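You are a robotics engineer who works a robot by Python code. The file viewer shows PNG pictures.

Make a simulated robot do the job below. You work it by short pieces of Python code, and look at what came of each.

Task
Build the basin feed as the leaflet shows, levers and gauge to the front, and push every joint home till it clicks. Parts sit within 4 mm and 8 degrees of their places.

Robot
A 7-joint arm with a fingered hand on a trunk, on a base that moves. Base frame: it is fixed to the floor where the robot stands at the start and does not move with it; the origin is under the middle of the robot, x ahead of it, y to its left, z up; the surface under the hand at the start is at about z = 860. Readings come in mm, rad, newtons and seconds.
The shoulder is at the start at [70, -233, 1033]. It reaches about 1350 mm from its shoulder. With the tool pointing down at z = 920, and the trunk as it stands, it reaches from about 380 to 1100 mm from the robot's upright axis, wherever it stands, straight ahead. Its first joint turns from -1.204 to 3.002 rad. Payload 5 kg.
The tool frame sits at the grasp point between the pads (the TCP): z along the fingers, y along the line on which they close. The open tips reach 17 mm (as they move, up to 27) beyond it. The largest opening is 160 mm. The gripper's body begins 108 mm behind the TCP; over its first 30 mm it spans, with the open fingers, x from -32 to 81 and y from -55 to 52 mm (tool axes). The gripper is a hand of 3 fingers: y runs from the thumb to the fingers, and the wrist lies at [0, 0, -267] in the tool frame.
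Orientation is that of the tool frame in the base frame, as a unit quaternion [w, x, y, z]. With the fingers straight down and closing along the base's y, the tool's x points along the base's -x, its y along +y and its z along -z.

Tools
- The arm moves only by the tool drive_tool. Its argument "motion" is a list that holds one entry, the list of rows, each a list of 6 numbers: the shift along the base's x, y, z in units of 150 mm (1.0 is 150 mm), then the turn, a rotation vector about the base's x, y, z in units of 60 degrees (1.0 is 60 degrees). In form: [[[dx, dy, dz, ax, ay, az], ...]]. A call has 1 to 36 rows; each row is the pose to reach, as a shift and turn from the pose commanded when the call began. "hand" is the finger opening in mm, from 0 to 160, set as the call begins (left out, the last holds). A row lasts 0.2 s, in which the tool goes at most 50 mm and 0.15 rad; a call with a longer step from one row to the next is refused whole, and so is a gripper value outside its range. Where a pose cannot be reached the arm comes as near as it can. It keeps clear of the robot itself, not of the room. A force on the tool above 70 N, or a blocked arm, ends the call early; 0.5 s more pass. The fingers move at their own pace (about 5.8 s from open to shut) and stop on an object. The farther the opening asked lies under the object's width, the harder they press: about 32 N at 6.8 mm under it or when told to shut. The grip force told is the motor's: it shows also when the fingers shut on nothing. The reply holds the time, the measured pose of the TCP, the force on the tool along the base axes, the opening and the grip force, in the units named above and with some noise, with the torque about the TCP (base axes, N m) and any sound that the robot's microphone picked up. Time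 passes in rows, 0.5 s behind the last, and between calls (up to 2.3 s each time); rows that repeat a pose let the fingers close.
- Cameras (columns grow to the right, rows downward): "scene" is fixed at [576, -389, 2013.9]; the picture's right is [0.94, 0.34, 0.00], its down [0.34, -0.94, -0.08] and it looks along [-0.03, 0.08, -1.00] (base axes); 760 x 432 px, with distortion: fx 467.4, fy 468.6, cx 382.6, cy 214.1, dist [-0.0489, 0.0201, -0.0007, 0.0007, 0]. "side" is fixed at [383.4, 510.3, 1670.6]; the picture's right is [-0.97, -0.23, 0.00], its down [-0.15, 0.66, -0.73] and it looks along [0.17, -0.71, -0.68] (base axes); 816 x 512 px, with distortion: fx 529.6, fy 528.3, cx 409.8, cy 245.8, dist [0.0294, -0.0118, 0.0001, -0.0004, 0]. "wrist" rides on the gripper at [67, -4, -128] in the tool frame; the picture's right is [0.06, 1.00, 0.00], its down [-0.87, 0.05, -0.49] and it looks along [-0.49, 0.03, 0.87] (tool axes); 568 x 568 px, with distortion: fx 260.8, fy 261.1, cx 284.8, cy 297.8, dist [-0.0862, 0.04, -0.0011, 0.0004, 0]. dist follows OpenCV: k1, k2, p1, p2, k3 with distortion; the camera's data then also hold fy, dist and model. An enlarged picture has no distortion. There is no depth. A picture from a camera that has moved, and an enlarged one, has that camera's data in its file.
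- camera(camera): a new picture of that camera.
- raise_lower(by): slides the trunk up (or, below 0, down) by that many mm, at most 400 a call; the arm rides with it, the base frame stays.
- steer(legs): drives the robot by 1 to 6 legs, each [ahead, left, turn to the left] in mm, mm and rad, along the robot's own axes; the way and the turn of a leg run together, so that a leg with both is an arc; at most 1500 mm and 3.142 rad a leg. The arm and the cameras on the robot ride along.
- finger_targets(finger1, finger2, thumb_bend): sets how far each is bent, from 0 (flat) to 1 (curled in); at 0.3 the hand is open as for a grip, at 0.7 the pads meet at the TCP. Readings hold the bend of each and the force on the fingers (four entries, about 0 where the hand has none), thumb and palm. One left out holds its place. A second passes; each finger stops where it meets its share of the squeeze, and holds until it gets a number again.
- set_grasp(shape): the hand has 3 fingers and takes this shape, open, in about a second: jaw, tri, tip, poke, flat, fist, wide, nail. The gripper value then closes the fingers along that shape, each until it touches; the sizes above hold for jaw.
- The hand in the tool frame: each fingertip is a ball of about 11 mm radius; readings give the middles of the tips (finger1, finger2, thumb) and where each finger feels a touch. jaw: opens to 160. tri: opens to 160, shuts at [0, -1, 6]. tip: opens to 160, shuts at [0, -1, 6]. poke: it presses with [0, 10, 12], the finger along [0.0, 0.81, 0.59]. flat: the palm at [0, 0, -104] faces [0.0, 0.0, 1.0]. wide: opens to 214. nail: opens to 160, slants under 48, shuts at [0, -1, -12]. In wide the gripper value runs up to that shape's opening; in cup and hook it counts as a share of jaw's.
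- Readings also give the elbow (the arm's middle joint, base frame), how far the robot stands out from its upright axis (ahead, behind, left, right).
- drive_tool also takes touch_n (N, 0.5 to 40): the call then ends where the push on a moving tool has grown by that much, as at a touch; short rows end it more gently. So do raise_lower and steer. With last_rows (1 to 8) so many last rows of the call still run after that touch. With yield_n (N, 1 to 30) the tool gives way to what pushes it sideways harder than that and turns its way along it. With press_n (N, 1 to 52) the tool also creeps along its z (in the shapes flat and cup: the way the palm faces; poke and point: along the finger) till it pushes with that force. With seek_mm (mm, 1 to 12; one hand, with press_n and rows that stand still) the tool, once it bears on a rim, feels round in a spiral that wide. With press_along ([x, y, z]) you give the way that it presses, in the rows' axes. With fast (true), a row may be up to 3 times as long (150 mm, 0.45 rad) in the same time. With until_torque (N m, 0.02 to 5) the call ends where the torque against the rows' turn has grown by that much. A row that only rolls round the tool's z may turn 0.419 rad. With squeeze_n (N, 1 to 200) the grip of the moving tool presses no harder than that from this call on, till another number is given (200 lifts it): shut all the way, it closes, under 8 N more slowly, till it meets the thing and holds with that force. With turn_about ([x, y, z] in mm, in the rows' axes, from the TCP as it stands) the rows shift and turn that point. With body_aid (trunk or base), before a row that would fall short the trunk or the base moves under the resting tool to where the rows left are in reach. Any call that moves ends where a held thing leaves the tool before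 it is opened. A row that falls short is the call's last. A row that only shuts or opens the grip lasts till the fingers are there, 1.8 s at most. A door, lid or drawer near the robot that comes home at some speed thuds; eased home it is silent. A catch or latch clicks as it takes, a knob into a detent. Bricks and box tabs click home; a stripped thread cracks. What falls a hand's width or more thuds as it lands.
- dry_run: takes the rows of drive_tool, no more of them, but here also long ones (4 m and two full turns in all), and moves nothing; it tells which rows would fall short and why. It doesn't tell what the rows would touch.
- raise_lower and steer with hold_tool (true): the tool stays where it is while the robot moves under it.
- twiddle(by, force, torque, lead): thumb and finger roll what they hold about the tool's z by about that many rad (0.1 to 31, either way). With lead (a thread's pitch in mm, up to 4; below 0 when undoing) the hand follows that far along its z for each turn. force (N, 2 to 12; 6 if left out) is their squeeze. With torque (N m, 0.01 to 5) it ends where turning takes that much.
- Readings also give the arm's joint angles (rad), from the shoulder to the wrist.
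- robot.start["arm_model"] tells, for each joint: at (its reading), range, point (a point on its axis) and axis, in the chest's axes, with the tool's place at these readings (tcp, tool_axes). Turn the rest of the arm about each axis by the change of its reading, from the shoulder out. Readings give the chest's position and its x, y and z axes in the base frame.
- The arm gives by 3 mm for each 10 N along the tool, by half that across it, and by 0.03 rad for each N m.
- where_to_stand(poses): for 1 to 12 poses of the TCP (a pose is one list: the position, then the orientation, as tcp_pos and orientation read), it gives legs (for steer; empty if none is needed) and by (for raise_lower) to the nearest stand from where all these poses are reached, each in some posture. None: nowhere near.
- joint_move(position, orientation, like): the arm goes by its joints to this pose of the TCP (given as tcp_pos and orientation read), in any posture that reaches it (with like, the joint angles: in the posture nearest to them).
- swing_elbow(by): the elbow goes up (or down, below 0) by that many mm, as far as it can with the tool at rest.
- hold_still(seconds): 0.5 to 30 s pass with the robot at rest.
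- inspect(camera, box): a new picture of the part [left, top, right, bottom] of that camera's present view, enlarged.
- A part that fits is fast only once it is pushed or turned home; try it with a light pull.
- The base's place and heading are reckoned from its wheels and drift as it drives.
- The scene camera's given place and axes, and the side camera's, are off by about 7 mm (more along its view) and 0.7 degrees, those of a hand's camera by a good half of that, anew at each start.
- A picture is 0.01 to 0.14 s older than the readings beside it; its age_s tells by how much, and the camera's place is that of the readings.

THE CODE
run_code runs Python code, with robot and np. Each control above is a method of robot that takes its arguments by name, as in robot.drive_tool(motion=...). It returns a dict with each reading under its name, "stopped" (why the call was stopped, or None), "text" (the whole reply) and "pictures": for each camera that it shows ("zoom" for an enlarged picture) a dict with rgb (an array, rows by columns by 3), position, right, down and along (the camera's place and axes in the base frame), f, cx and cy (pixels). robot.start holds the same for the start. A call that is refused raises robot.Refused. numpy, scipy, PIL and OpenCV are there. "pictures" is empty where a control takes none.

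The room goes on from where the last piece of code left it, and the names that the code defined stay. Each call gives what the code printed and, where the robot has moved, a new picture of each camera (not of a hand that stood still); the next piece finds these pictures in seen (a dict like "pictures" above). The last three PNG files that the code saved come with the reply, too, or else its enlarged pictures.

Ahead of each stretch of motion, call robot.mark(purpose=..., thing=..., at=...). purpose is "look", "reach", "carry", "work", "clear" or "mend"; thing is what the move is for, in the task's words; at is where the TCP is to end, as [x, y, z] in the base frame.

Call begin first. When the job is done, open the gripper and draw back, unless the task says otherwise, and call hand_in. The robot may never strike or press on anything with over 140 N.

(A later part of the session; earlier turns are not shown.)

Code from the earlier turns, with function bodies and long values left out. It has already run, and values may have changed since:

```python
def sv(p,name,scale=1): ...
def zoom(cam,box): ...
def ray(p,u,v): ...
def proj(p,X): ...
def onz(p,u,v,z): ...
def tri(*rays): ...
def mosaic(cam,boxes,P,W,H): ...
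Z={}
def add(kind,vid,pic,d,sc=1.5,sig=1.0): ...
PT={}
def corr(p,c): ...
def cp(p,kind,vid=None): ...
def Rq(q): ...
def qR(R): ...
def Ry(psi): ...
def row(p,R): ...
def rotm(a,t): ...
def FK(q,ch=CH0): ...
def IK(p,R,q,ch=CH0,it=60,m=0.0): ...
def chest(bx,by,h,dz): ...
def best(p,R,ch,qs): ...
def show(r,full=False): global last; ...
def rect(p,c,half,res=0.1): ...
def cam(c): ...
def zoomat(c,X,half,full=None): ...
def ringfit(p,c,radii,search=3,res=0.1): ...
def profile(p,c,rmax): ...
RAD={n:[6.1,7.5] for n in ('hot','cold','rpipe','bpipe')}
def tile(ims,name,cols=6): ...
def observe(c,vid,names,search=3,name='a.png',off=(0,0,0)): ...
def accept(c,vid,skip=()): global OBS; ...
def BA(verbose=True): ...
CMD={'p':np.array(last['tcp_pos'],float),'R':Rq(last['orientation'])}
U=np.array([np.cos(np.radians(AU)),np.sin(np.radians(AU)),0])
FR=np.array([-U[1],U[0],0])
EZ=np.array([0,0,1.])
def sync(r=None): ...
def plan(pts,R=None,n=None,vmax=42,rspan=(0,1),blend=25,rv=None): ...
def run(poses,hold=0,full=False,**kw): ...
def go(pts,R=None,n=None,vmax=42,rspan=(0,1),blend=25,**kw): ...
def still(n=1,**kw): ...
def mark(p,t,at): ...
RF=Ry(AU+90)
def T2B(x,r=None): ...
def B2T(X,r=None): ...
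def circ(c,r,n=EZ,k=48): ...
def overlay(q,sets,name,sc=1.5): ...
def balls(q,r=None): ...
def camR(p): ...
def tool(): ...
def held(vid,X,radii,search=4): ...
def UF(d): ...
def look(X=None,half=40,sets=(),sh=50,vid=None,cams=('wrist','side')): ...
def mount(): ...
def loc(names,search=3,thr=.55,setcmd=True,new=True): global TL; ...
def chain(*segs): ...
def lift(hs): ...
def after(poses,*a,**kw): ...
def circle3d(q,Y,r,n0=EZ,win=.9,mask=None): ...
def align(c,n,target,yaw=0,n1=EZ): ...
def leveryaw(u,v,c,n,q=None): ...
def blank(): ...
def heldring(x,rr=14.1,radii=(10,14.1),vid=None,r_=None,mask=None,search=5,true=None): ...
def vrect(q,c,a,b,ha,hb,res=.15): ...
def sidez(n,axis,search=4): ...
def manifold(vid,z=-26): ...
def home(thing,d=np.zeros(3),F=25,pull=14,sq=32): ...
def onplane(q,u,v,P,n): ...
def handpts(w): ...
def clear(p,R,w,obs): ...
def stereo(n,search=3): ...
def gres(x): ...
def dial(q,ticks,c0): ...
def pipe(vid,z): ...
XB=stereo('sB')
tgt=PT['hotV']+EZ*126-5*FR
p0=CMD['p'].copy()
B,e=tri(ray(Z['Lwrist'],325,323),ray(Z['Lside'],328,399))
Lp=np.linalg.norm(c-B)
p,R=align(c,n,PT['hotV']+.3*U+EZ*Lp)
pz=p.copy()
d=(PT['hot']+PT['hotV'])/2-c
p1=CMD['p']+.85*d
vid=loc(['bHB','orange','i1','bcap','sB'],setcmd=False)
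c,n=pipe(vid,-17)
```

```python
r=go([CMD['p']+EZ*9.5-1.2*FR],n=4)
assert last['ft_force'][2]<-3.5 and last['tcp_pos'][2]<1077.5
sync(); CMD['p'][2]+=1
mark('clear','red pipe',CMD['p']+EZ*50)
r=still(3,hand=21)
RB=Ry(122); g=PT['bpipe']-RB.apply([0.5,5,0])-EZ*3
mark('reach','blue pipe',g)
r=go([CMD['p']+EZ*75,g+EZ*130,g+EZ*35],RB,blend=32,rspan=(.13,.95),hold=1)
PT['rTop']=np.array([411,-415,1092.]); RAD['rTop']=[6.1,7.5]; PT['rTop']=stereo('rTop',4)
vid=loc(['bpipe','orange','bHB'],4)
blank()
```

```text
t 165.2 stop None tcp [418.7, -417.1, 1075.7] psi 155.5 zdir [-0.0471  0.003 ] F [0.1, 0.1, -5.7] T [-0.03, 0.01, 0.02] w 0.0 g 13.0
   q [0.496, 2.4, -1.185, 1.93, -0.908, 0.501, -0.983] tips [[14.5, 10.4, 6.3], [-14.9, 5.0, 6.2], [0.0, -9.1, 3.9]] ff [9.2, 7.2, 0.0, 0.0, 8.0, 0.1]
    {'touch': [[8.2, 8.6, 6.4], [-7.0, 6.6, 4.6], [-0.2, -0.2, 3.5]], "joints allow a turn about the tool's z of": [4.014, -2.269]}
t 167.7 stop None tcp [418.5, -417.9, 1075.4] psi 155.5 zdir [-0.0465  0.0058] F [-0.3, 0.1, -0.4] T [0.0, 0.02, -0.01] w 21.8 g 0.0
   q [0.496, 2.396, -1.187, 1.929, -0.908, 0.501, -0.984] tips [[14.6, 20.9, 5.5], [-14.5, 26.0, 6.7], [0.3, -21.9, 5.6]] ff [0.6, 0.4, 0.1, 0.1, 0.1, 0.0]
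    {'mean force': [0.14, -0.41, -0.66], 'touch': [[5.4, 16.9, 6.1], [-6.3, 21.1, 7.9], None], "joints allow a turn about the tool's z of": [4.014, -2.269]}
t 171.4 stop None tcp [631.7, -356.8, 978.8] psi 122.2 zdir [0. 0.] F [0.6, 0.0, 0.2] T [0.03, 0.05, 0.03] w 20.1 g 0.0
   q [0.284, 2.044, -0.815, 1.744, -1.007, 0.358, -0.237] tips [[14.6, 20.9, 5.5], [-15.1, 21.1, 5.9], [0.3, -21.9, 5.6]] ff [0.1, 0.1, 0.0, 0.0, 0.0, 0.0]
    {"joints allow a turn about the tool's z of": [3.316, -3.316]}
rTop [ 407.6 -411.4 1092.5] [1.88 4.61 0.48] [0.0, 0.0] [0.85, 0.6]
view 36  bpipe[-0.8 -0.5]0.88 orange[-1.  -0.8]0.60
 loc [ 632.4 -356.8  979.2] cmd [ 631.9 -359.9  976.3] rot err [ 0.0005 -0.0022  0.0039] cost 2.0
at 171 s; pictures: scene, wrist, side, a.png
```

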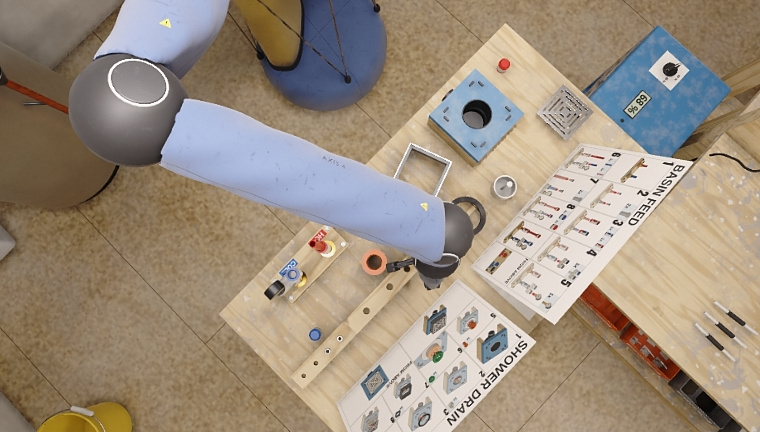

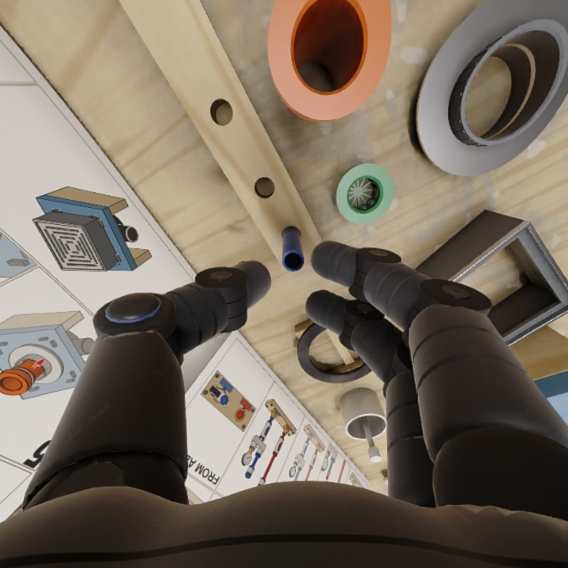

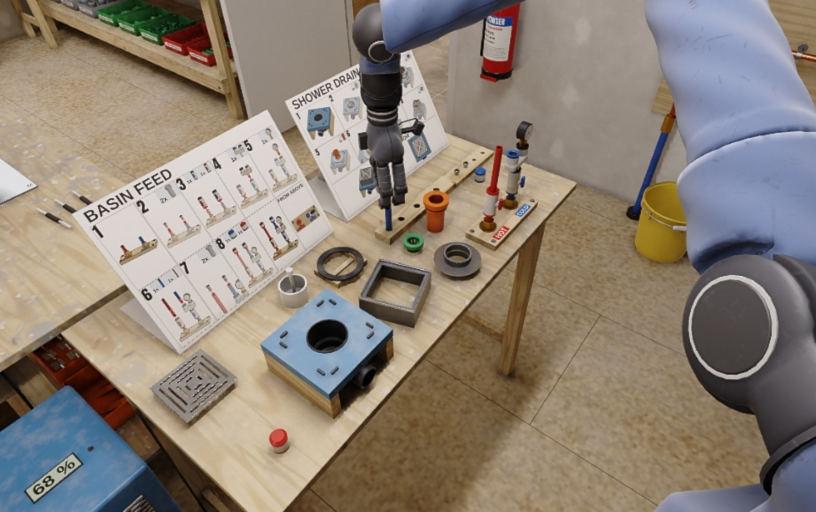

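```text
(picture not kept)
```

```python
PT['sB']=stereo('sB'); PT['sK']=PT['sB']-42*U
r=go([g+EZ*18,g],RB,n=7,blend=10)
r=still(6,hand=0,squeeze_n=8)
assert min(last['finger forces'][i] for i in (0,1,4))>2
sync(); CMD['p']=(CMD['p']+g)/2; CMD['R']=RB
tgt=PT['sB']+EZ*89-RB.apply([.5,5,0])
mark('carry','blue pipe to the blue socket',tgt-EZ*34)
p0=CMD['p'].copy()
r=run(after(lift([2,7,14]),[p0+EZ*225,tgt+EZ*32,tgt],RB,blend=90,vmax=36),hold=1)
vid=loc(['bCF','bCB','orange','i1','i2','bcap','rTop'])
c,n=pipe(vid,-4); print(UF(c-PT['sB']),UF(c-n*80-PT['sB']))
look(PT['sB']+EZ*25,35,[circ(c-n*80,7.5,n,24),circ(PT['sB'],14.1)],50,vid)
```

```text
sB [ 379.7 -487.3 1034. ] [-0.03  0.08  0.03] [0.0, 0.0] [0.9, 0.55]
t 173.9 stop None tcp [630.9, -363.6, 939.1] psi 121.8 zdir [-0.0044  0.0008] F [-0.2, 0.2, -0.1] T [0.03, -0.01, -0.02] w 20.1 g 0.0
   q [0.278, 2.002, -0.85, 1.724, -0.974, 0.326, -0.236] tips [[14.6, 20.9, 5.5], [-15.1, 21.1, 5.9], [0.3, -21.9, 5.6]] ff [0.0, 0.0, 0.1, 0.0, 0.1, 0.1]
    {"joints allow a turn about the tool's z of": [3.316, -3.491]}
t 176.2 stop None tcp [630.8, -363.6, 939.3] psi 121.8 zdir [-0.0044  0.0008] F [-0.3, 0.2, 0.2] T [-0.01, 0.02, 0.02] w 0.0 g 5.4
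   q [0.278, 2.002, -0.85, 1.724, -0.974, 0.326, -0.236] tips [[14.5, 12.4, 6.7], [-15.9, 8.9, 5.9], [0.1, -8.0, 4.8]] ff [5.0, 2.1, 0.0, 0.0, 5.7, 0.1]
    {'mean force': [-0.24, 0.05, 0.02], 'touch': [[7.5, 8.6, 6.6], [-5.7, 8.5, 5.7], [2.1, -0.3, 4.7]], "joints allow a turn about the tool's z of": [3.316, -3.491]}
t 181.3 stop None tcp [380.6, -494.5, 1123.0] psi 121.8 zdir [-0.0019 -0.0005] F [0.4, -0.9, -0.2] T [0.03, 0.02, 0.05] w 0.0 g 7.8
   q [0.616, 2.431, -1.244, 1.785, -1.018, 0.562, -0.607] tips [[14.5, 12.4, 6.7], [-15.0, 7.8, 5.3], [0.1, -8.0, 4.8]] ff [5.4, 2.7, 0.0, 0.1, 6.8, 0.0]
    {'touch': [[8.5, 9.4, 6.0], [-7.4, 7.6, 6.0], [1.0, 0.1, 4.8]], "joints allow a turn about the tool's z of": [3.665, -2.967]}
view 37  bCF[-1.7 -0.4]0.94 bCB[-1.7 -0.3]0.91 orange[-1.7 -0.9]0.71 i1[-1.6 -0.5]0.95 i2[-1.6 -0.5]0.88 bcap[-1.6 -0.4]0.58 rTop[-0.9 -2.4]0.17
 loc [ 381.1 -492.5 1124.1] cmd [ 382.8 -491.3 1123. ] rot err [ 0.0012 -0.0005 -0.0047] cost 4.8
ring [ 374.6 -486.9 1129.2] in tool [ 2.6  8.1 -5.1] tilt U,F deg [-2.5  5.1] r 7.59 e 0.007 s 0.99
[-1.74  4.79 95.22] [ 1.8  -2.26 15.61]
at 181 s; pictures: scene, wrist, side, a.png
```

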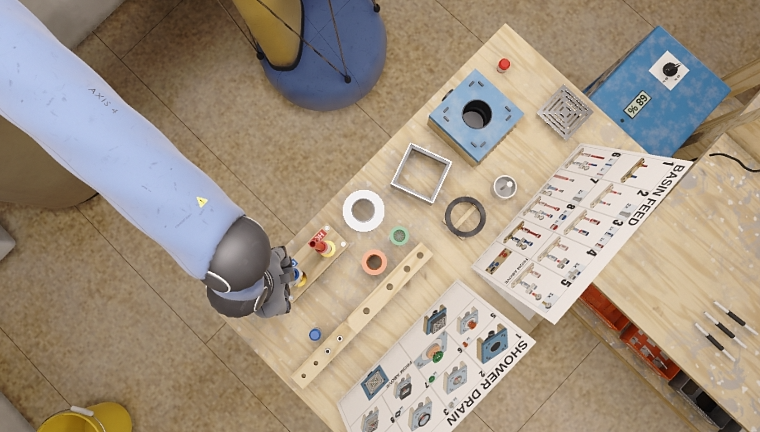

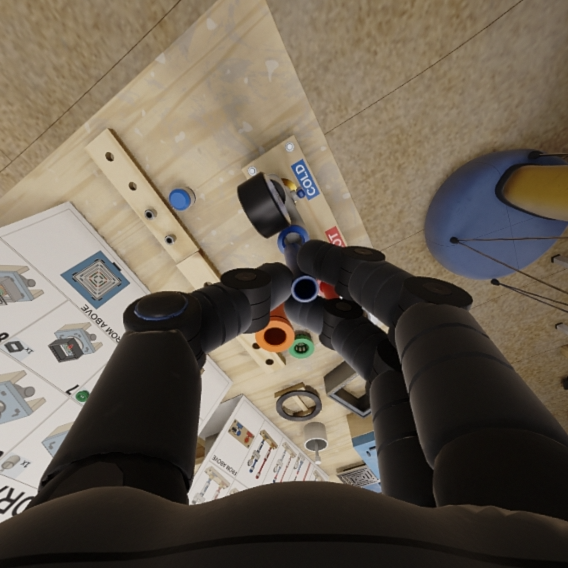

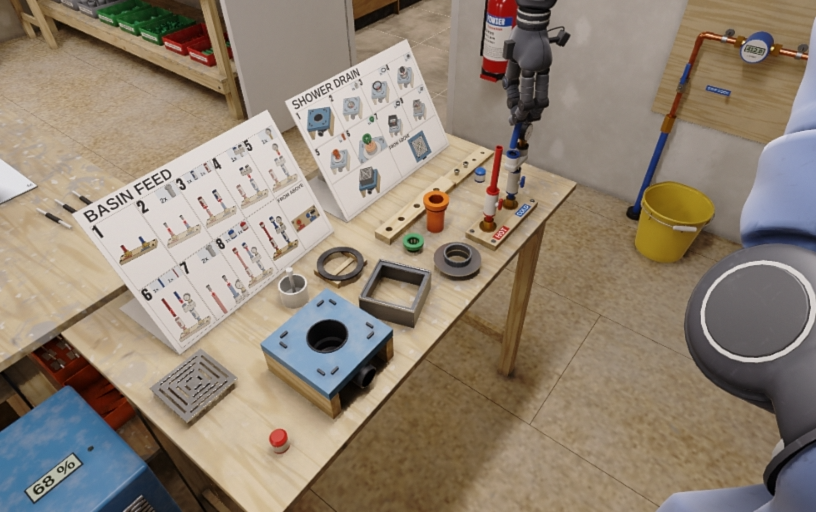

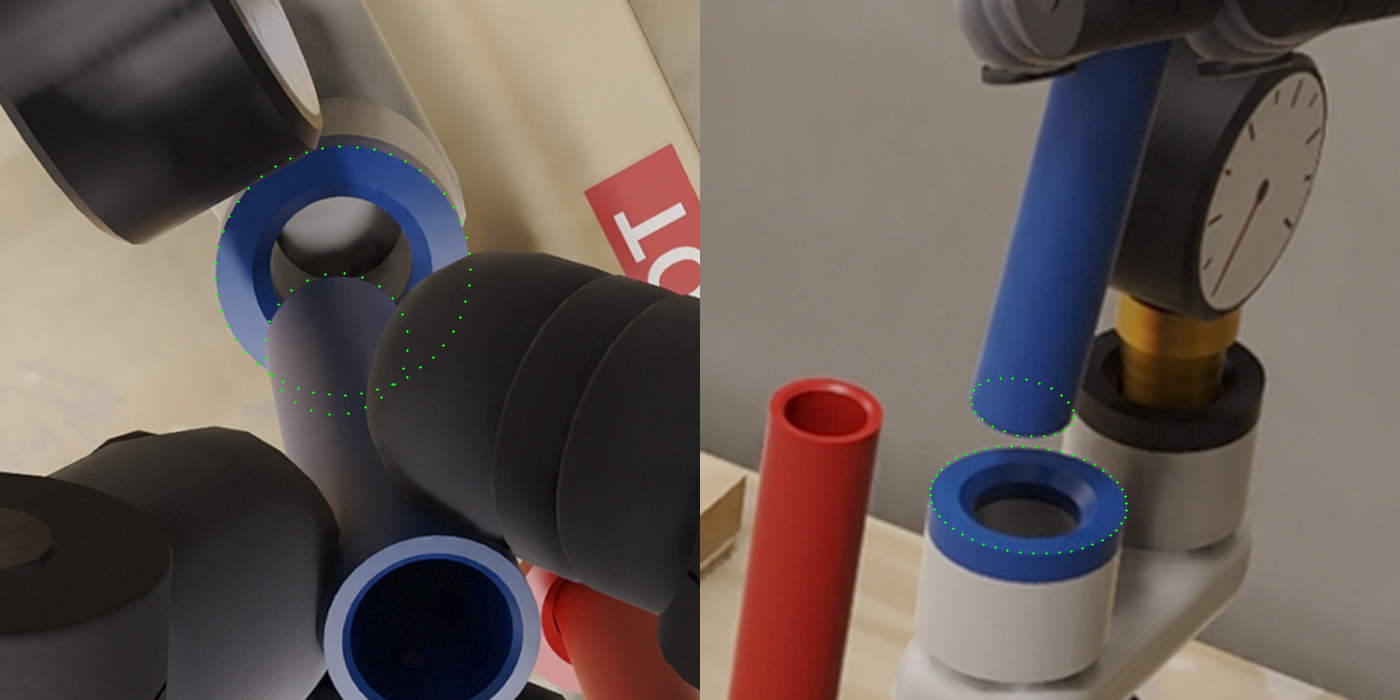

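```python
def gclear(p,R,w,tips=None):
    S=handpts(w)
    if tips is not None:
        for x,t,y0 in ((15,tips[0],25+(w-27)/2),(-15,tips[1],25+(w-27)/2)): S[(np.abs(S[:,0]-x)<7)&(S[:,1]>0),1]+=t[1]-y0
        S[(np.abs(S[:,0])<8)&(S[:,1]<0),1]+=tips[2][1]+26+(w-27)/2
    D=p+R.apply(S[:,:3])-(PT['sK']+EZ*35); a=np.hypot(D@U,D[:,2])-19.6; b=np.abs(D@FR)-10.3
    return round(float((np.hypot(np.maximum(a,0),np.maximum(b,0))-S[:,3]).min()),1)
Lp=80; opts=[]
for yw in (-16,-12,-8,-4,0,4,8):
    p,R=align(c,n,PT['sB']+EZ*Lp,yaw=yw); opts.append((min(gclear(p-EZ*24,R,0,last['fingertips']),gclear(p-EZ*22,R,22)),yw))
print(opts); cl,yw=max(opts)
p,R=align(c,n,PT['sB']+EZ*Lp,yaw=yw); pz=p.copy()
r=run(after(plan([p+EZ*5],R,n=5),[p-EZ*16],R,n=6),touch_n=4,hold=1)
print('depth',pz[2]-last['tcp_pos'][2])
vid=loc(['bCF','bCB','orange','i1','i2','bcap'],setcmd=False)
c,n=pipe(vid,-5); print(UF(c-PT['sB']),UF(c-n*80-PT['sB']))
look(PT['sB']+EZ*45,35,[],50,vid,cams=('wrist',))
```

```text
[(-0.6, -16), (1.3, -12), (2.9, -8), (3.9, -4), (4.9, 0), (4.5, 4), (3.8, 8)]
t 184.0 stop None tcp [388.2, -493.9, 1091.1] psi 121.5 zdir [-0.0988 -0.003 ] F [-1.4, -0.8, -0.4] T [-0.01, 0.0, 0.0] w 0.0 g 8.0
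   q [0.538, 2.363, -1.23, 1.759, -1.049, 0.545, -0.593] tips [[14.5, 12.4, 6.7], [-15.0, 7.8, 5.3], [0.1, -8.0, 4.8]] ff [5.7, 2.7, 0.1, 0.1, 6.8, 0.0]
    {'touch': [[7.9, 8.9, 6.3], [-7.1, 6.8, 6.4], [1.3, 1.0, 4.9]], "joints allow a turn about the tool's z of": [3.665, -3.142]}
depth 17.185821267026313
view 38  bCF[-1.   1.1]0.92 bCB[-0.5  1.5]0.24 orange[-0.7  1.3]0.77 i1[-0.6  1.3]0.97 i2[-0.6  1.4]0.87 bcap[-0.7  1.4]0.60
 loc [ 387.9 -492.7 1092. ] cmd [ 385.7 -492.9 1092.3] rot err [-0.001  -0.0007 -0.0036] cost 4.4
ring [ 382.2 -486.9 1097.4] in tool [ 2.2  8.1 -4.8] tilt U,F deg [ 0.4 -1. ] r 7.53 e 0.007 s 1.01
[ 1.41 -2.07 63.39] [  0.8   -0.7  -16.59]
at 184 s; pictures: scene, wrist, side, a.png
```

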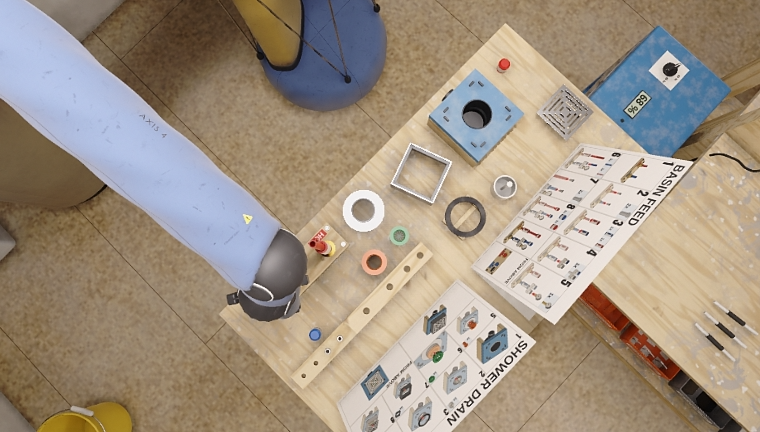

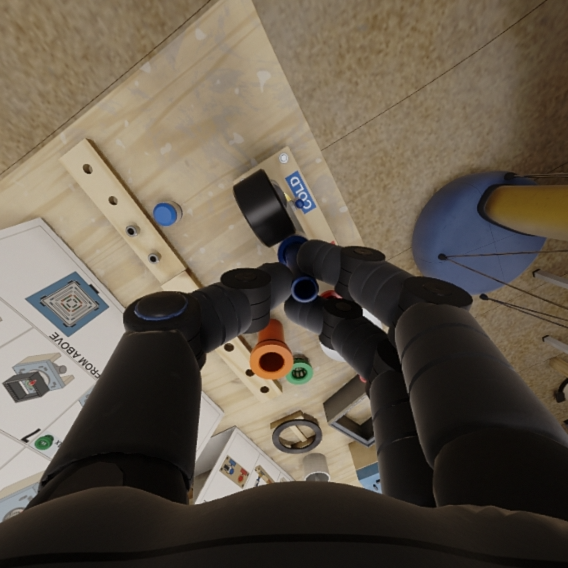

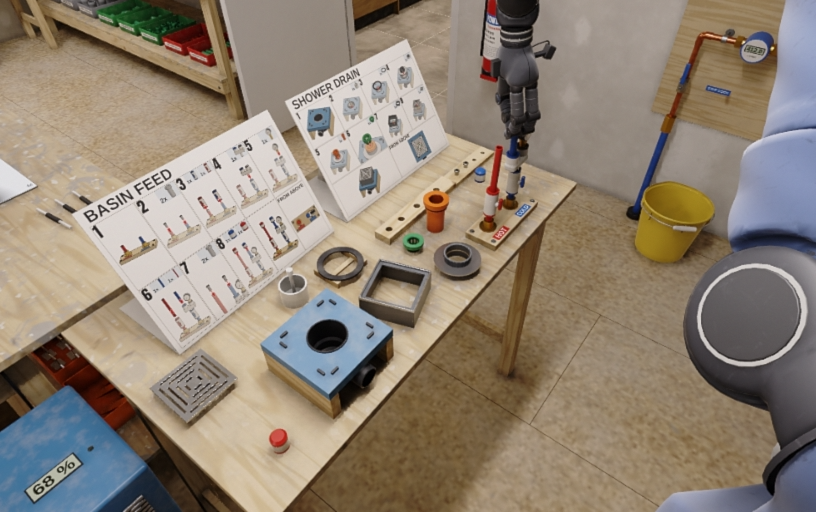

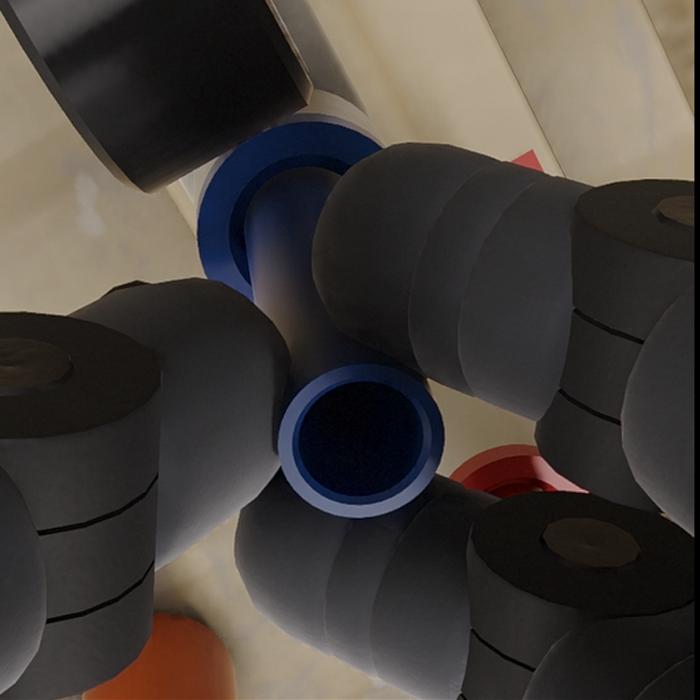

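```python
mark('work','blue pipe, pushed home',pz-EZ*22)
p1=CMD['p']+np.array([-2.2,-1.0,0])
r=go([p1-EZ*3,p1-EZ*12],n=7,blend=2,hand=0,squeeze_n=13,hold=1)
print('depth',pz[2]-last['tcp_pos'][2])
if 'heard' in r: r=go([CMD['p']+EZ*9.5],n=4)
vid=loc(['bCF','orange','i1','i2','bcap'],setcmd=False)
c,n=pipe(vid,-7); print(UF(c-PT['sB']),UF(c-n*80-PT['sB']))
look(PT['sB']+EZ*45,35,[],50,vid,cams=('wrist',))
```

```text
t 185.6 stop None tcp [384.8, -494.6, 1082.9] psi 121.6 zdir [-0.0988 -0.0031] F [0.8, 1.3, 8.8] T [0.02, 0.01, 0.0] w 0.0 g 12.6
   q [0.543, 2.354, -1.244, 1.759, -1.04, 0.534, -0.593] tips [[14.7, 11.9, 5.9], [-15.2, 5.1, 4.6], [0.2, -5.1, 3.0]] ff [9.8, 7.6, 0.0, 0.0, 10.3, 0.0]
    {'touch': [[6.4, 13.2, 4.4], [-6.9, 7.6, 2.1], [1.2, 3.8, 2.6]], "joints allow a turn about the tool's z of": [3.665, -3.142], 'heard': 'snap'}
depth 25.38582126702613
t 187.4 stop None tcp [385.9, -494.1, 1089.7] psi 121.5 zdir [-0.0974 -0.0006] F [0.5, -0.1, 0.1] T [-0.02, -0.02, 0.0] w 0.0 g 13.2
   q [0.552, 2.361, -1.234, 1.763, -1.056, 0.536, -0.597] tips [[15.2, 10.5, 6.5], [-15.2, 5.1, 4.6], [0.2, -5.1, 3.0]] ff [6.3, 7.4, 0.0, 0.1, 7.3, 0.0]
    {'touch': [[6.7, 14.4, 1.4], [-6.7, 9.6, 1.1], [-0.1, 4.3, 3.1]], "joints allow a turn about the tool's z of": [3.665, -3.142], 'heard': 'pop'}
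view 39  bCF[-1.9 -1.9]0.94 orange[-1.5 -2.2]0.79 i1[-1.7 -2. ]0.94 i2[-1.7 -2. ]0.88 bcap[-1.7 -1.9]0.60
 loc [ 385.8 -493.4 1089.8] cmd [ 383.5 -493.9 1089.8] rot err [ 0.0002 -0.0025 -0.0033] cost 7.2
ring [ 380.2 -482.6 1091.7] in tool [-0.8 12.2 -1.3] tilt U,F deg [-11.1 -14.7] r 7.21 e 0.124 s 0.51
[ 4.45  1.49 57.69] [ 19.93  22.   -18.07]
at 187 s; pictures: scene, wrist, side, a.png
```

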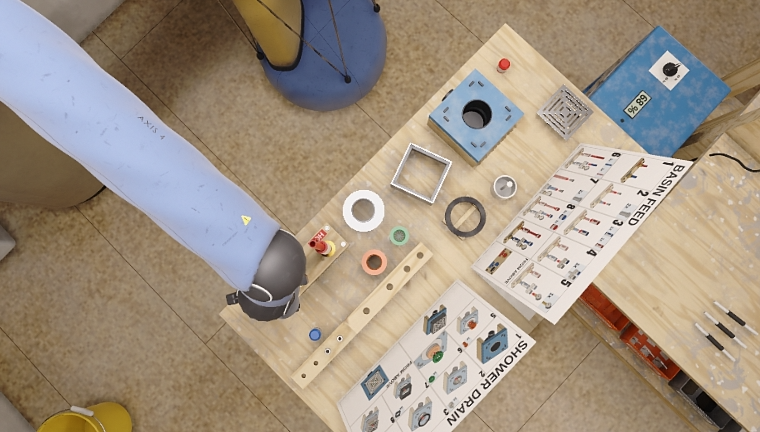

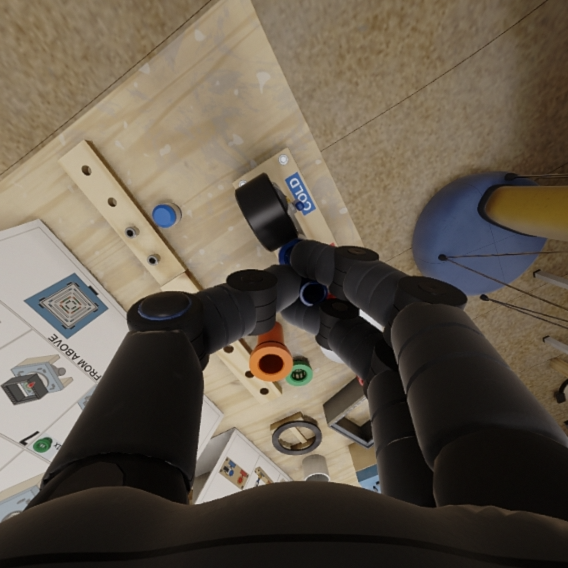

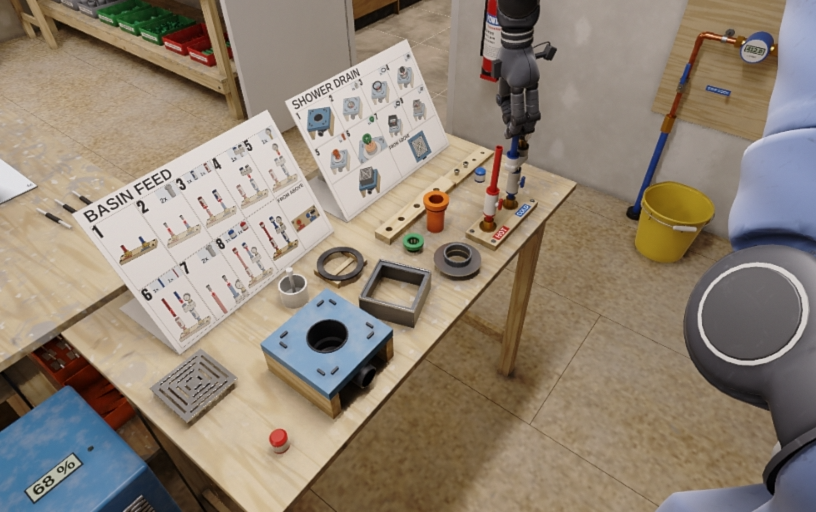

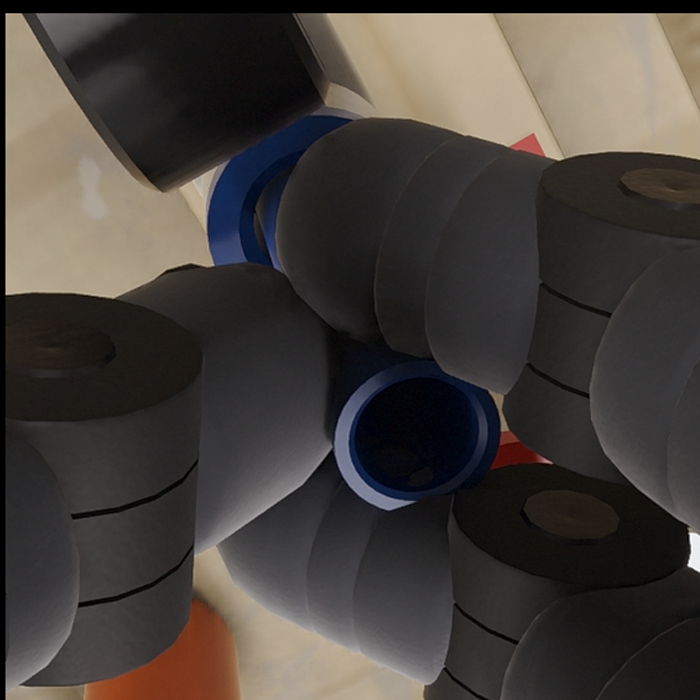

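```python
for k in ('sB','sK'):
    q=cp(zoomat('side',PT[k],30),'side'); Y,s,_=ringfit(q,PT[k],RAD[k],8); print(k,(Y-PT[k]).round(1),round(s,2))
q=cp(zoomat('wrist',PT['sB'],25),'wrist',vid); Y,s,_=ringfit(q,PT['sB'],RAD['sB'],6); print('wrist sB',(Y-PT['sB']).round(1),s)
Y=onz(Z['Lwrist'],417,436,1096.5); q=cp(zoomat('wrist',Y,15),'wrist',vid)
c,n,rad,e=circle3d(q,Y,7.5,win=.6,mask=lambda d: True); print(c,n,rad,e,B2T(c,TL))
look(PT['coldV']+EZ*25,sets=[circ(PT['sB'],14.1),circ(PT['sK'],14.1),circ(PT['coldV'],14.1),circ(PT['coldV']-EZ*66,13.6)],sh=90,cams=('side',))
```

```text
sB [-0.5  1.7  0. ] 0.45
sK [-0.8  0.8  0. ] 0.28
wrist sB [-0.6  1.   0. ] 0.30097046
[ 379.01030625 -482.73120104 1096.5       ] [-0.00155546  0.04193949  0.99911894] 7.599072385682591 0.014097231061401594 [ 0.71459666 13.0160419  -5.99256025]
at 187 s; pictures: a.png
```

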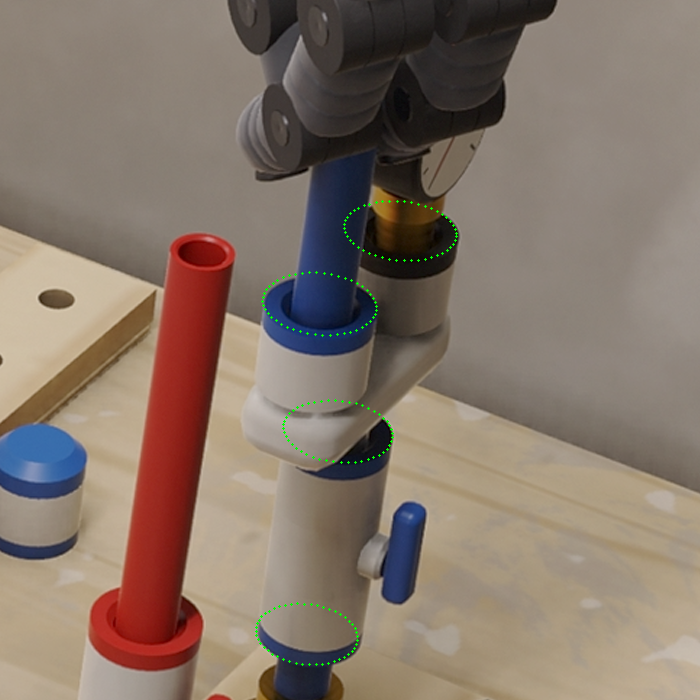

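```python
mark('mend','blue pipe, lifted clear and pressed home again',pz-EZ*24)
CMD['p']=TL['tcp_pos'].copy()
p1=CMD['p']+np.array([0,-3.5,0])
r=go([p1+EZ*8,p1+EZ*25],n=6,blend=5,hold=1)
vid=loc(['bCF','orange','i1','i2','bcap'])
c,n=heldring([1,13,-7],7.5,(6.1,7.5),vid,TL,true=7.52); print(UF(c-PT['sB']),UF(c-n*80-PT['sB']))
look(PT['sB']+EZ*25,35,[circ(c-n*80,7.5,n,24),circ(PT['sB'],14.1)],50,vid)
```

```text
t 188.9 stop None tcp [383.9, -497.8, 1115.2] psi 121.5 zdir [-0.0974 -0.0006] F [0.2, 0.4, -0.6] T [0.0, 0.02, 0.01] w 0.0 g 12.8
   q [0.532, 2.382, -1.215, 1.742, -1.072, 0.572, -0.621] tips [[15.0, 7.9, 4.8], [-15.2, 5.1, 4.6], [-0.2, -5.2, 1.5]] ff [6.3, 7.3, 0.0, 0.1, 6.8, 0.0]
    {'touch': [[7.5, 12.7, 0.8], [-7.3, 11.2, 1.1], [0.8, 4.9, 3.7]], "joints allow a turn about the tool's z of": [3.665, -3.142]}
view 40  bCF[-0.8  0.4]0.94 orange[0.  0.5]0.73 i1[-0.3  0.4]0.98 i2[-0.4  0.4]0.93 bcap[-0.4  0.4]0.64
 loc [ 384.7 -499.  1113.8] cmd [ 385.8 -496.9 1114.8] rot err [-0.     -0.0007 -0.0042] cost 3.4
ring [ 377.8 -489.3 1122.3] in tool [ 1.5 12.3 -7.8] tilt U,F deg [ 0.1 -1.8] r 7.57 e 0.014 s 0.78
[-2.62  0.95 88.3 ] [-2.71  3.45  8.34]
at 189 s; pictures: scene, wrist, side, a.png
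```

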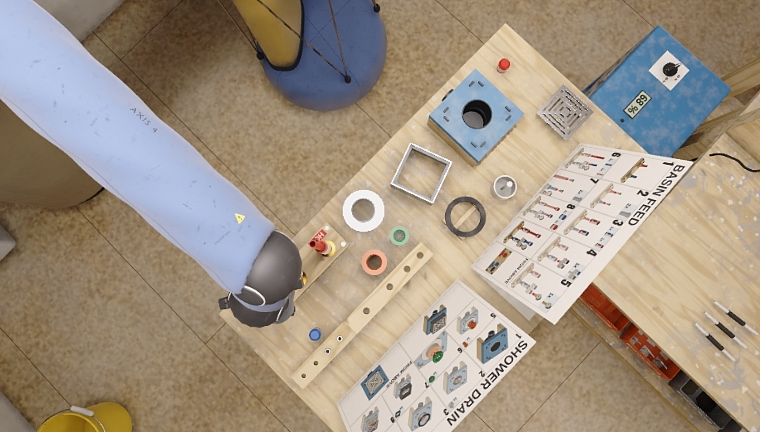

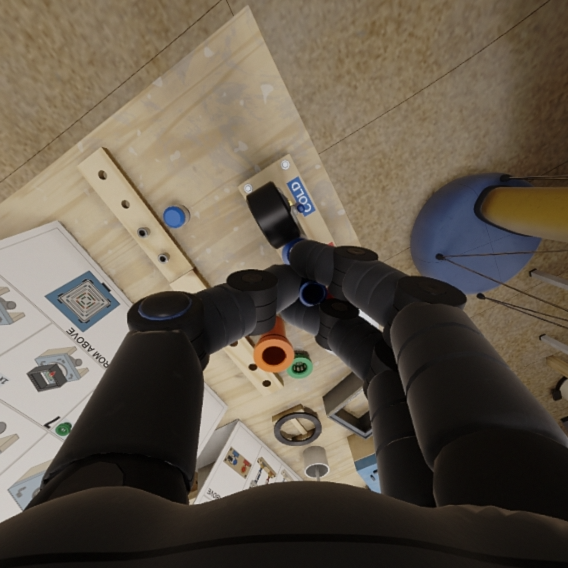

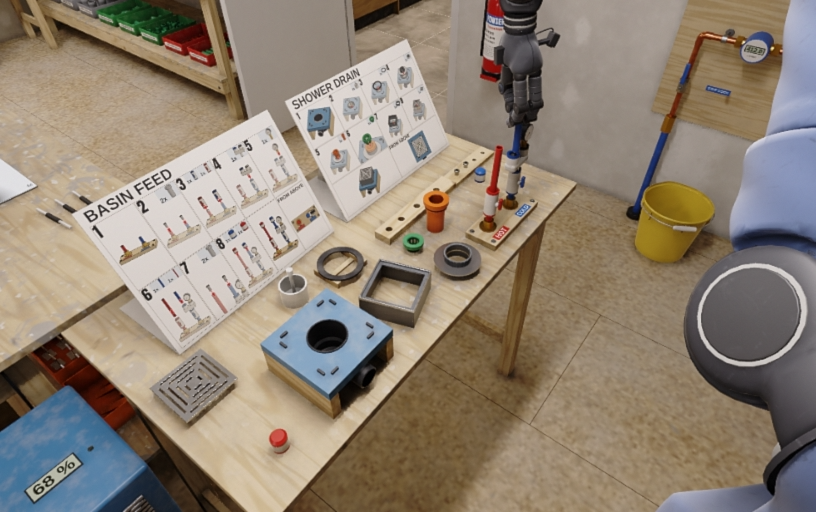

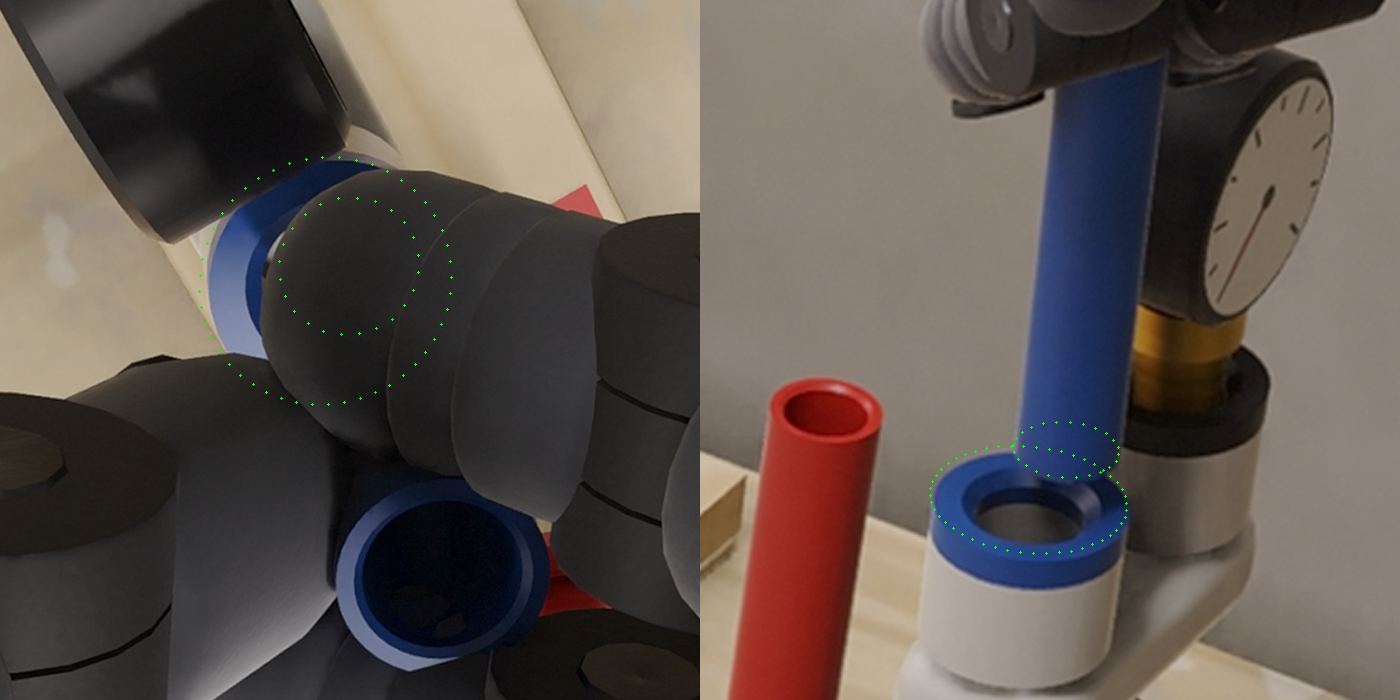

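```python
PT['sB']=np.array([379.3,-486.3,1034.0]); PT['sK']=PT['sB']-42*U
n=n+np.array([.005,0,0]); n/=np.linalg.norm(n)
p,R=align(c,n,PT['sB']+EZ*Lp); pz=p.copy(); print(gclear(p-EZ*24,R,0,last['fingertips']),gclear(p-EZ*22,R,30))
r=run(after(plan([p+EZ*4],R,n=4),[p-EZ*16],R,n=6),touch_n=4,hold=1)
print('depth',pz[2]-last['tcp_pos'][2])
vid=loc(['bCF','orange','i1','i2','bcap'],setcmd=False)
c,n=heldring([1,13,-7],7.5,(6.1,7.5),vid,TL,true=7.52); print(UF(c-PT['sB']),UF(c-n*80-PT['sB']))
blank()
```

```text
-1.2 11.1
t 191.4 stop None tcp [385.9, -494.6, 1087.8] psi 121.8 zdir [-0.0651 -0.0123] F [0.7, -0.8, 0.1] T [-0.02, -0.01, -0.01] w 0.0 g 13.0
   q [0.578, 2.372, -1.25, 1.775, -1.03, 0.52, -0.59] tips [[15.0, 7.9, 4.8], [-15.2, 5.1, 4.6], [-0.2, -5.2, 1.5]] ff [6.5, 7.3, 0.0, 0.0, 7.0, 0.1]
    {'touch': [[7.5, 12.5, 0.6], [-6.6, 10.5, -0.2], [0.1, 4.9, 2.3]], "joints allow a turn about the tool's z of": [3.665, -2.967]}
depth 18.074099044570403
view 41  bCF[-0.4  0.4]0.92 orange[0.1 0.7]0.76 i1[0.  0.8]0.96 i2[0.  0.8]0.91 bcap[0.  0.7]0.58
 loc [ 386.7 -494.8 1089.4] cmd [ 386.5 -496.1 1089.9] rot err [ 0.0043  0.0005 -0.0003] cost 4.5
ring [ 379.5 -484.7 1097.3] in tool [ 1.2 12.5 -7.5] tilt U,F deg [0.4 0.3] r 7.55 e 0.017 s 0.87
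[ 1.54  0.43 63.27] [  0.95  -0.   -16.72]
at 191 s; pictures: scene, wrist, side, a.png
```

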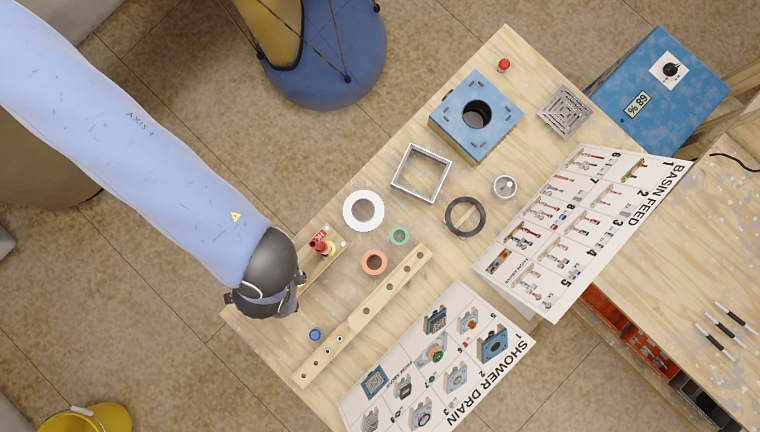

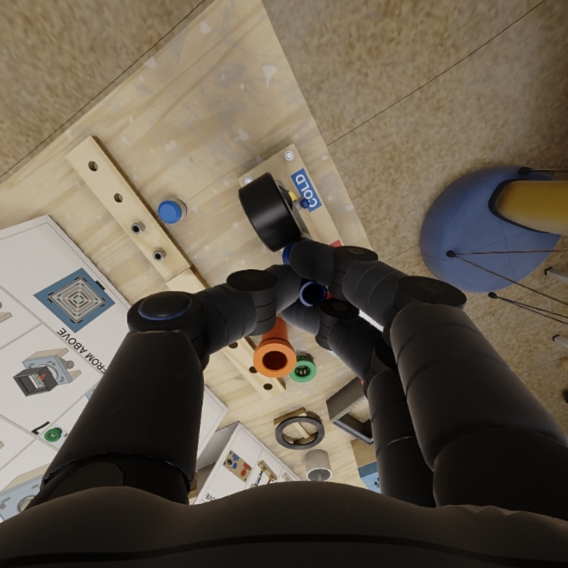

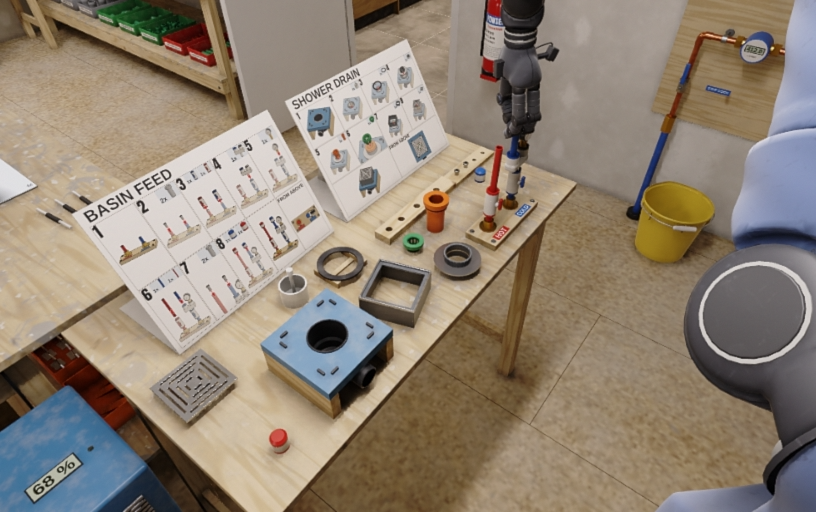

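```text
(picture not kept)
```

```python
CMD['p']=TL['tcp_pos'].copy()
tg=np.array([379,-486,c[2]]); opts=[]
for yw in (-12,-9,-6,-3,0,3):
    p,R=align(c,EZ,tg,yaw=yw); opts.append((gclear(p-EZ*8,R,0,last['fingertips']),yw))
print(opts); yw=max([o[1] for o in opts if o[0]>=min(1.2,max(opts)[0])])
p,R=align(c,EZ,tg,yaw=yw)
r=run(after(plan([p-EZ*2],R,n=3),[p-EZ*12.5],R,n=6),hold=2)
print('depth',pz[2]-last['tcp_pos'][2])
if 'heard' in r:
    k=.48*(last['ft_force'][2]+4.5); print('pull',k)
    r=go([CMD['p']+EZ*k],n=4,hold=1)
vid=loc(['bCF','orange','i1','i2','bcap'],setcmd=False)
c,n=heldring([1,13,-8],7.5,(6.1,7.5),vid,TL,true=7.52); print(UF(c-PT['sB']),UF(c-n*80-PT['sB']))
look(PT['sB']+EZ*45,35,[],50,vid,cams=('wrist',))
```

```text
[(-0.6, -12), (-0.6, -9), (-1.0, -6), (-1.2, -3), (-1.5, 0), (-1.7, 3)]
t 193.7 stop None tcp [384.4, -498.1, 1082.3] psi 112.8 zdir [-0.0639  0.0034] F [-0.6, 1.6, 10.6] T [0.07, 0.08, -0.01] w 0.0 g 13.1
   q [0.602, 2.354, -1.262, 1.756, -1.051, 0.518, -0.456] tips [[15.4, 8.1, 4.5], [-15.2, 5.1, 4.6], [-0.2, -2.9, 2.3]] ff [8.2, 8.3, 0.0, 0.0, 8.0, 0.1]
    {'mean force': [0.45, 0.92, 9.77], 'touch': [[9.9, 12.1, 0.6], [-7.0, 11.1, -1.0], [-1.5, 5.9, 2.3]], "joints allow a turn about the tool's z of": [3.491, -3.316], 'heard': 'snap'}
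depth 23.574099044570403
pull 7.247999999999999
t 194.8 stop None tcp [383.8, -497.5, 1083.9] psi 112.9 zdir [-0.0631 -0.0006] F [-0.3, -1.6, -5.3] T [-0.07, -0.02, 0.03] w 0.0 g 13.9
   q [0.602, 2.361, -1.258, 1.766, -1.051, 0.517, -0.452] tips [[15.4, 8.1, 4.5], [-15.2, 5.1, 4.6], [0.2, -3.9, 2.1]] ff [7.5, 7.8, 0.1, 0.0, 6.6, 0.0]
    {'touch': [[7.3, 12.6, 0.1], [-7.6, 10.5, 0.6], [-0.9, 5.7, 2.8]], "joints allow a turn about the tool's z of": [3.491, -3.142]}
view 42  bCF[-0.6  0.1]0.92 orange[-0.8 -0.1]0.80 i1[-0.6  0.4]0.94 i2[-0.6  0.5]0.89 bcap[-0.6  0.4]0.55
 loc [ 384.3 -496.7 1083.6] cmd [ 384.5 -497.1 1084.1] rot err [ 0.0047 -0.0016  0.0039] cost 2.4
ring [ 378.8 -484.2 1091.1] in tool [ 0.6 13.8 -7.1] tilt U,F deg [-0.5  0.1] r 7.46 e 0.038 s 0.66
[ 1.71  1.32 57.06] [  2.47   1.15 -22.94]
at 195 s; pictures: scene, wrist, side, a.png
```

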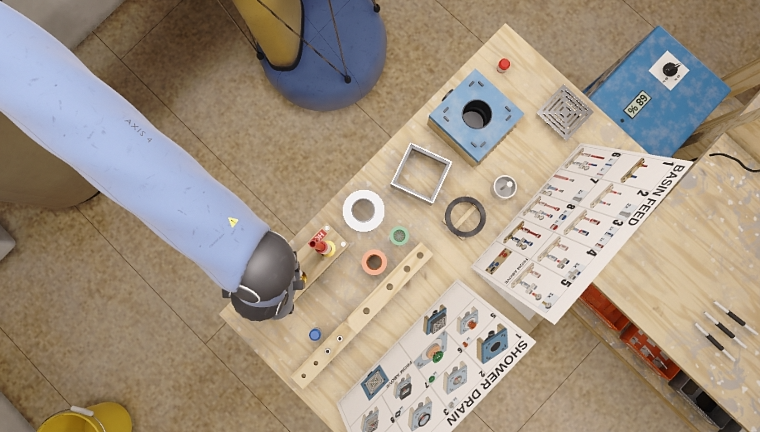

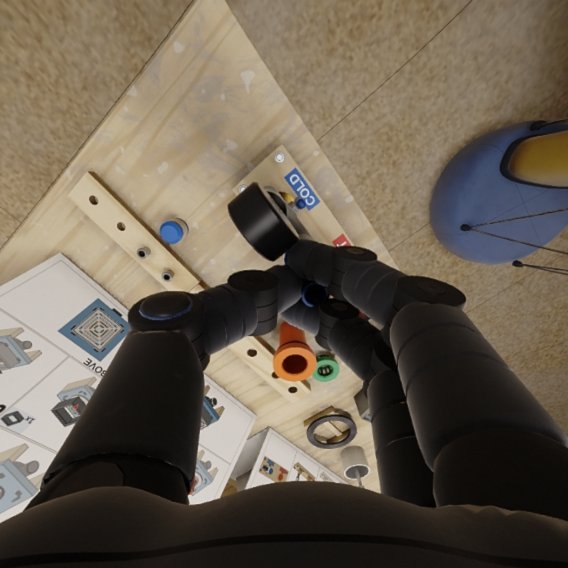

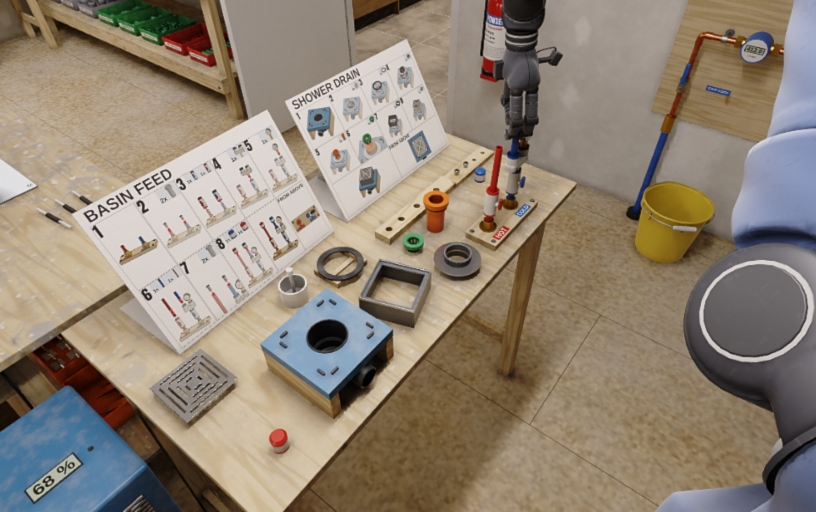

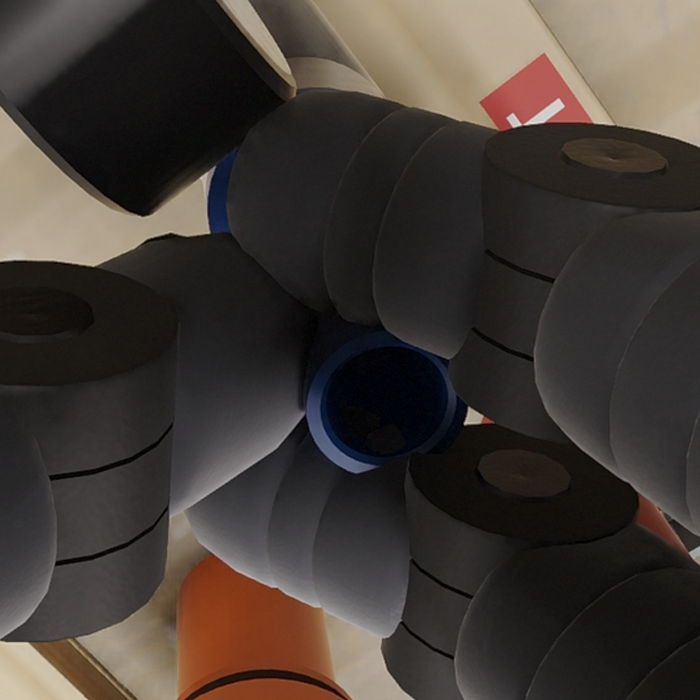

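```python
print([gclear(TL['tcp_pos'],CMD['R'],w) for w in (0,8,16,24,32)])
mark('clear','blue pipe',CMD['p']+EZ*45)
r=go([CMD['p']-EZ*3],n=3,hand=32,hold=2)
if max(last['finger forces'])<1.5:
    sync(); r=go([CMD['p']+EZ*42],n=4)
PT['bTop']=PT['sB']+EZ*58; RAD['bTop']=[6.1,7.5]
vid=loc(['bCF','bCB','orange','i1','i2','bcap'])
def wside(n,vid,search=5,cams=('wrist','side')):
    rs=[];ss=[]
    for c_ in cams:
        q=cp(zoomat(c_,PT[n],max(RAD[n])+search+8),c_,vid); Y,s,_=ringfit(q,PT[n],RAD[n],search); rs.append(ray(q,*proj(q,Y)[0]));ss.append(round(float(s),2))
    X,e=tri(*rs); print(n,X.round(1),UF(X-PT[n]),e,ss); return X
X=wside('bTop',vid,8)
look(PT['sB']+EZ*30,45,[],90,vid)
```

```text
[-1.1, -0.3, 1.6, 4.3, 7.2]
t 197.3 stop None tcp [383.7, -497.2, 1080.7] psi 113.0 zdir [-0.0635  0.0013] F [1.2, -0.5, 1.6] T [0.02, -0.03, 0.0] w 31.7 g 0.1
   q [0.606, 2.358, -1.262, 1.765, -1.047, 0.515, -0.452] tips [[15.1, 28.3, 6.7], [-15.5, 27.2, 5.7], [-0.2, -27.4, 4.9]] ff [8.3, 8.5, 0.1, 0.0, 0.0, 0.1]
    {'mean force': [0.84, -0.98, 0.44], 'touch': [[7.3, 34.4, -0.7], [-7.4, 30.6, 4.2], None], "joints allow a turn about the tool's z of": [3.491, -3.142]}
view 43  bCF[-0.7  0.3]0.92 bCB[-0.7  0.6]0.89 orange[-0.8 -0.2]0.79 i1[-1.   0.5]0.94 i2[-1.   0.5]0.90 bcap[-0.9  0.5]0.54
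 loc [ 383.9 -497.  1081.3] cmd [ 384.5 -497.1 1081.1] rot err [ 0.0067 -0.0042  0.0035] cost 3.8
bTop [ 380.9 -480.  1095.8] [6.37 1.14 3.81] [3.2, 3.2] [0.27, 0.21]
at 197 s; pictures: scene, wrist, side, a.png
```

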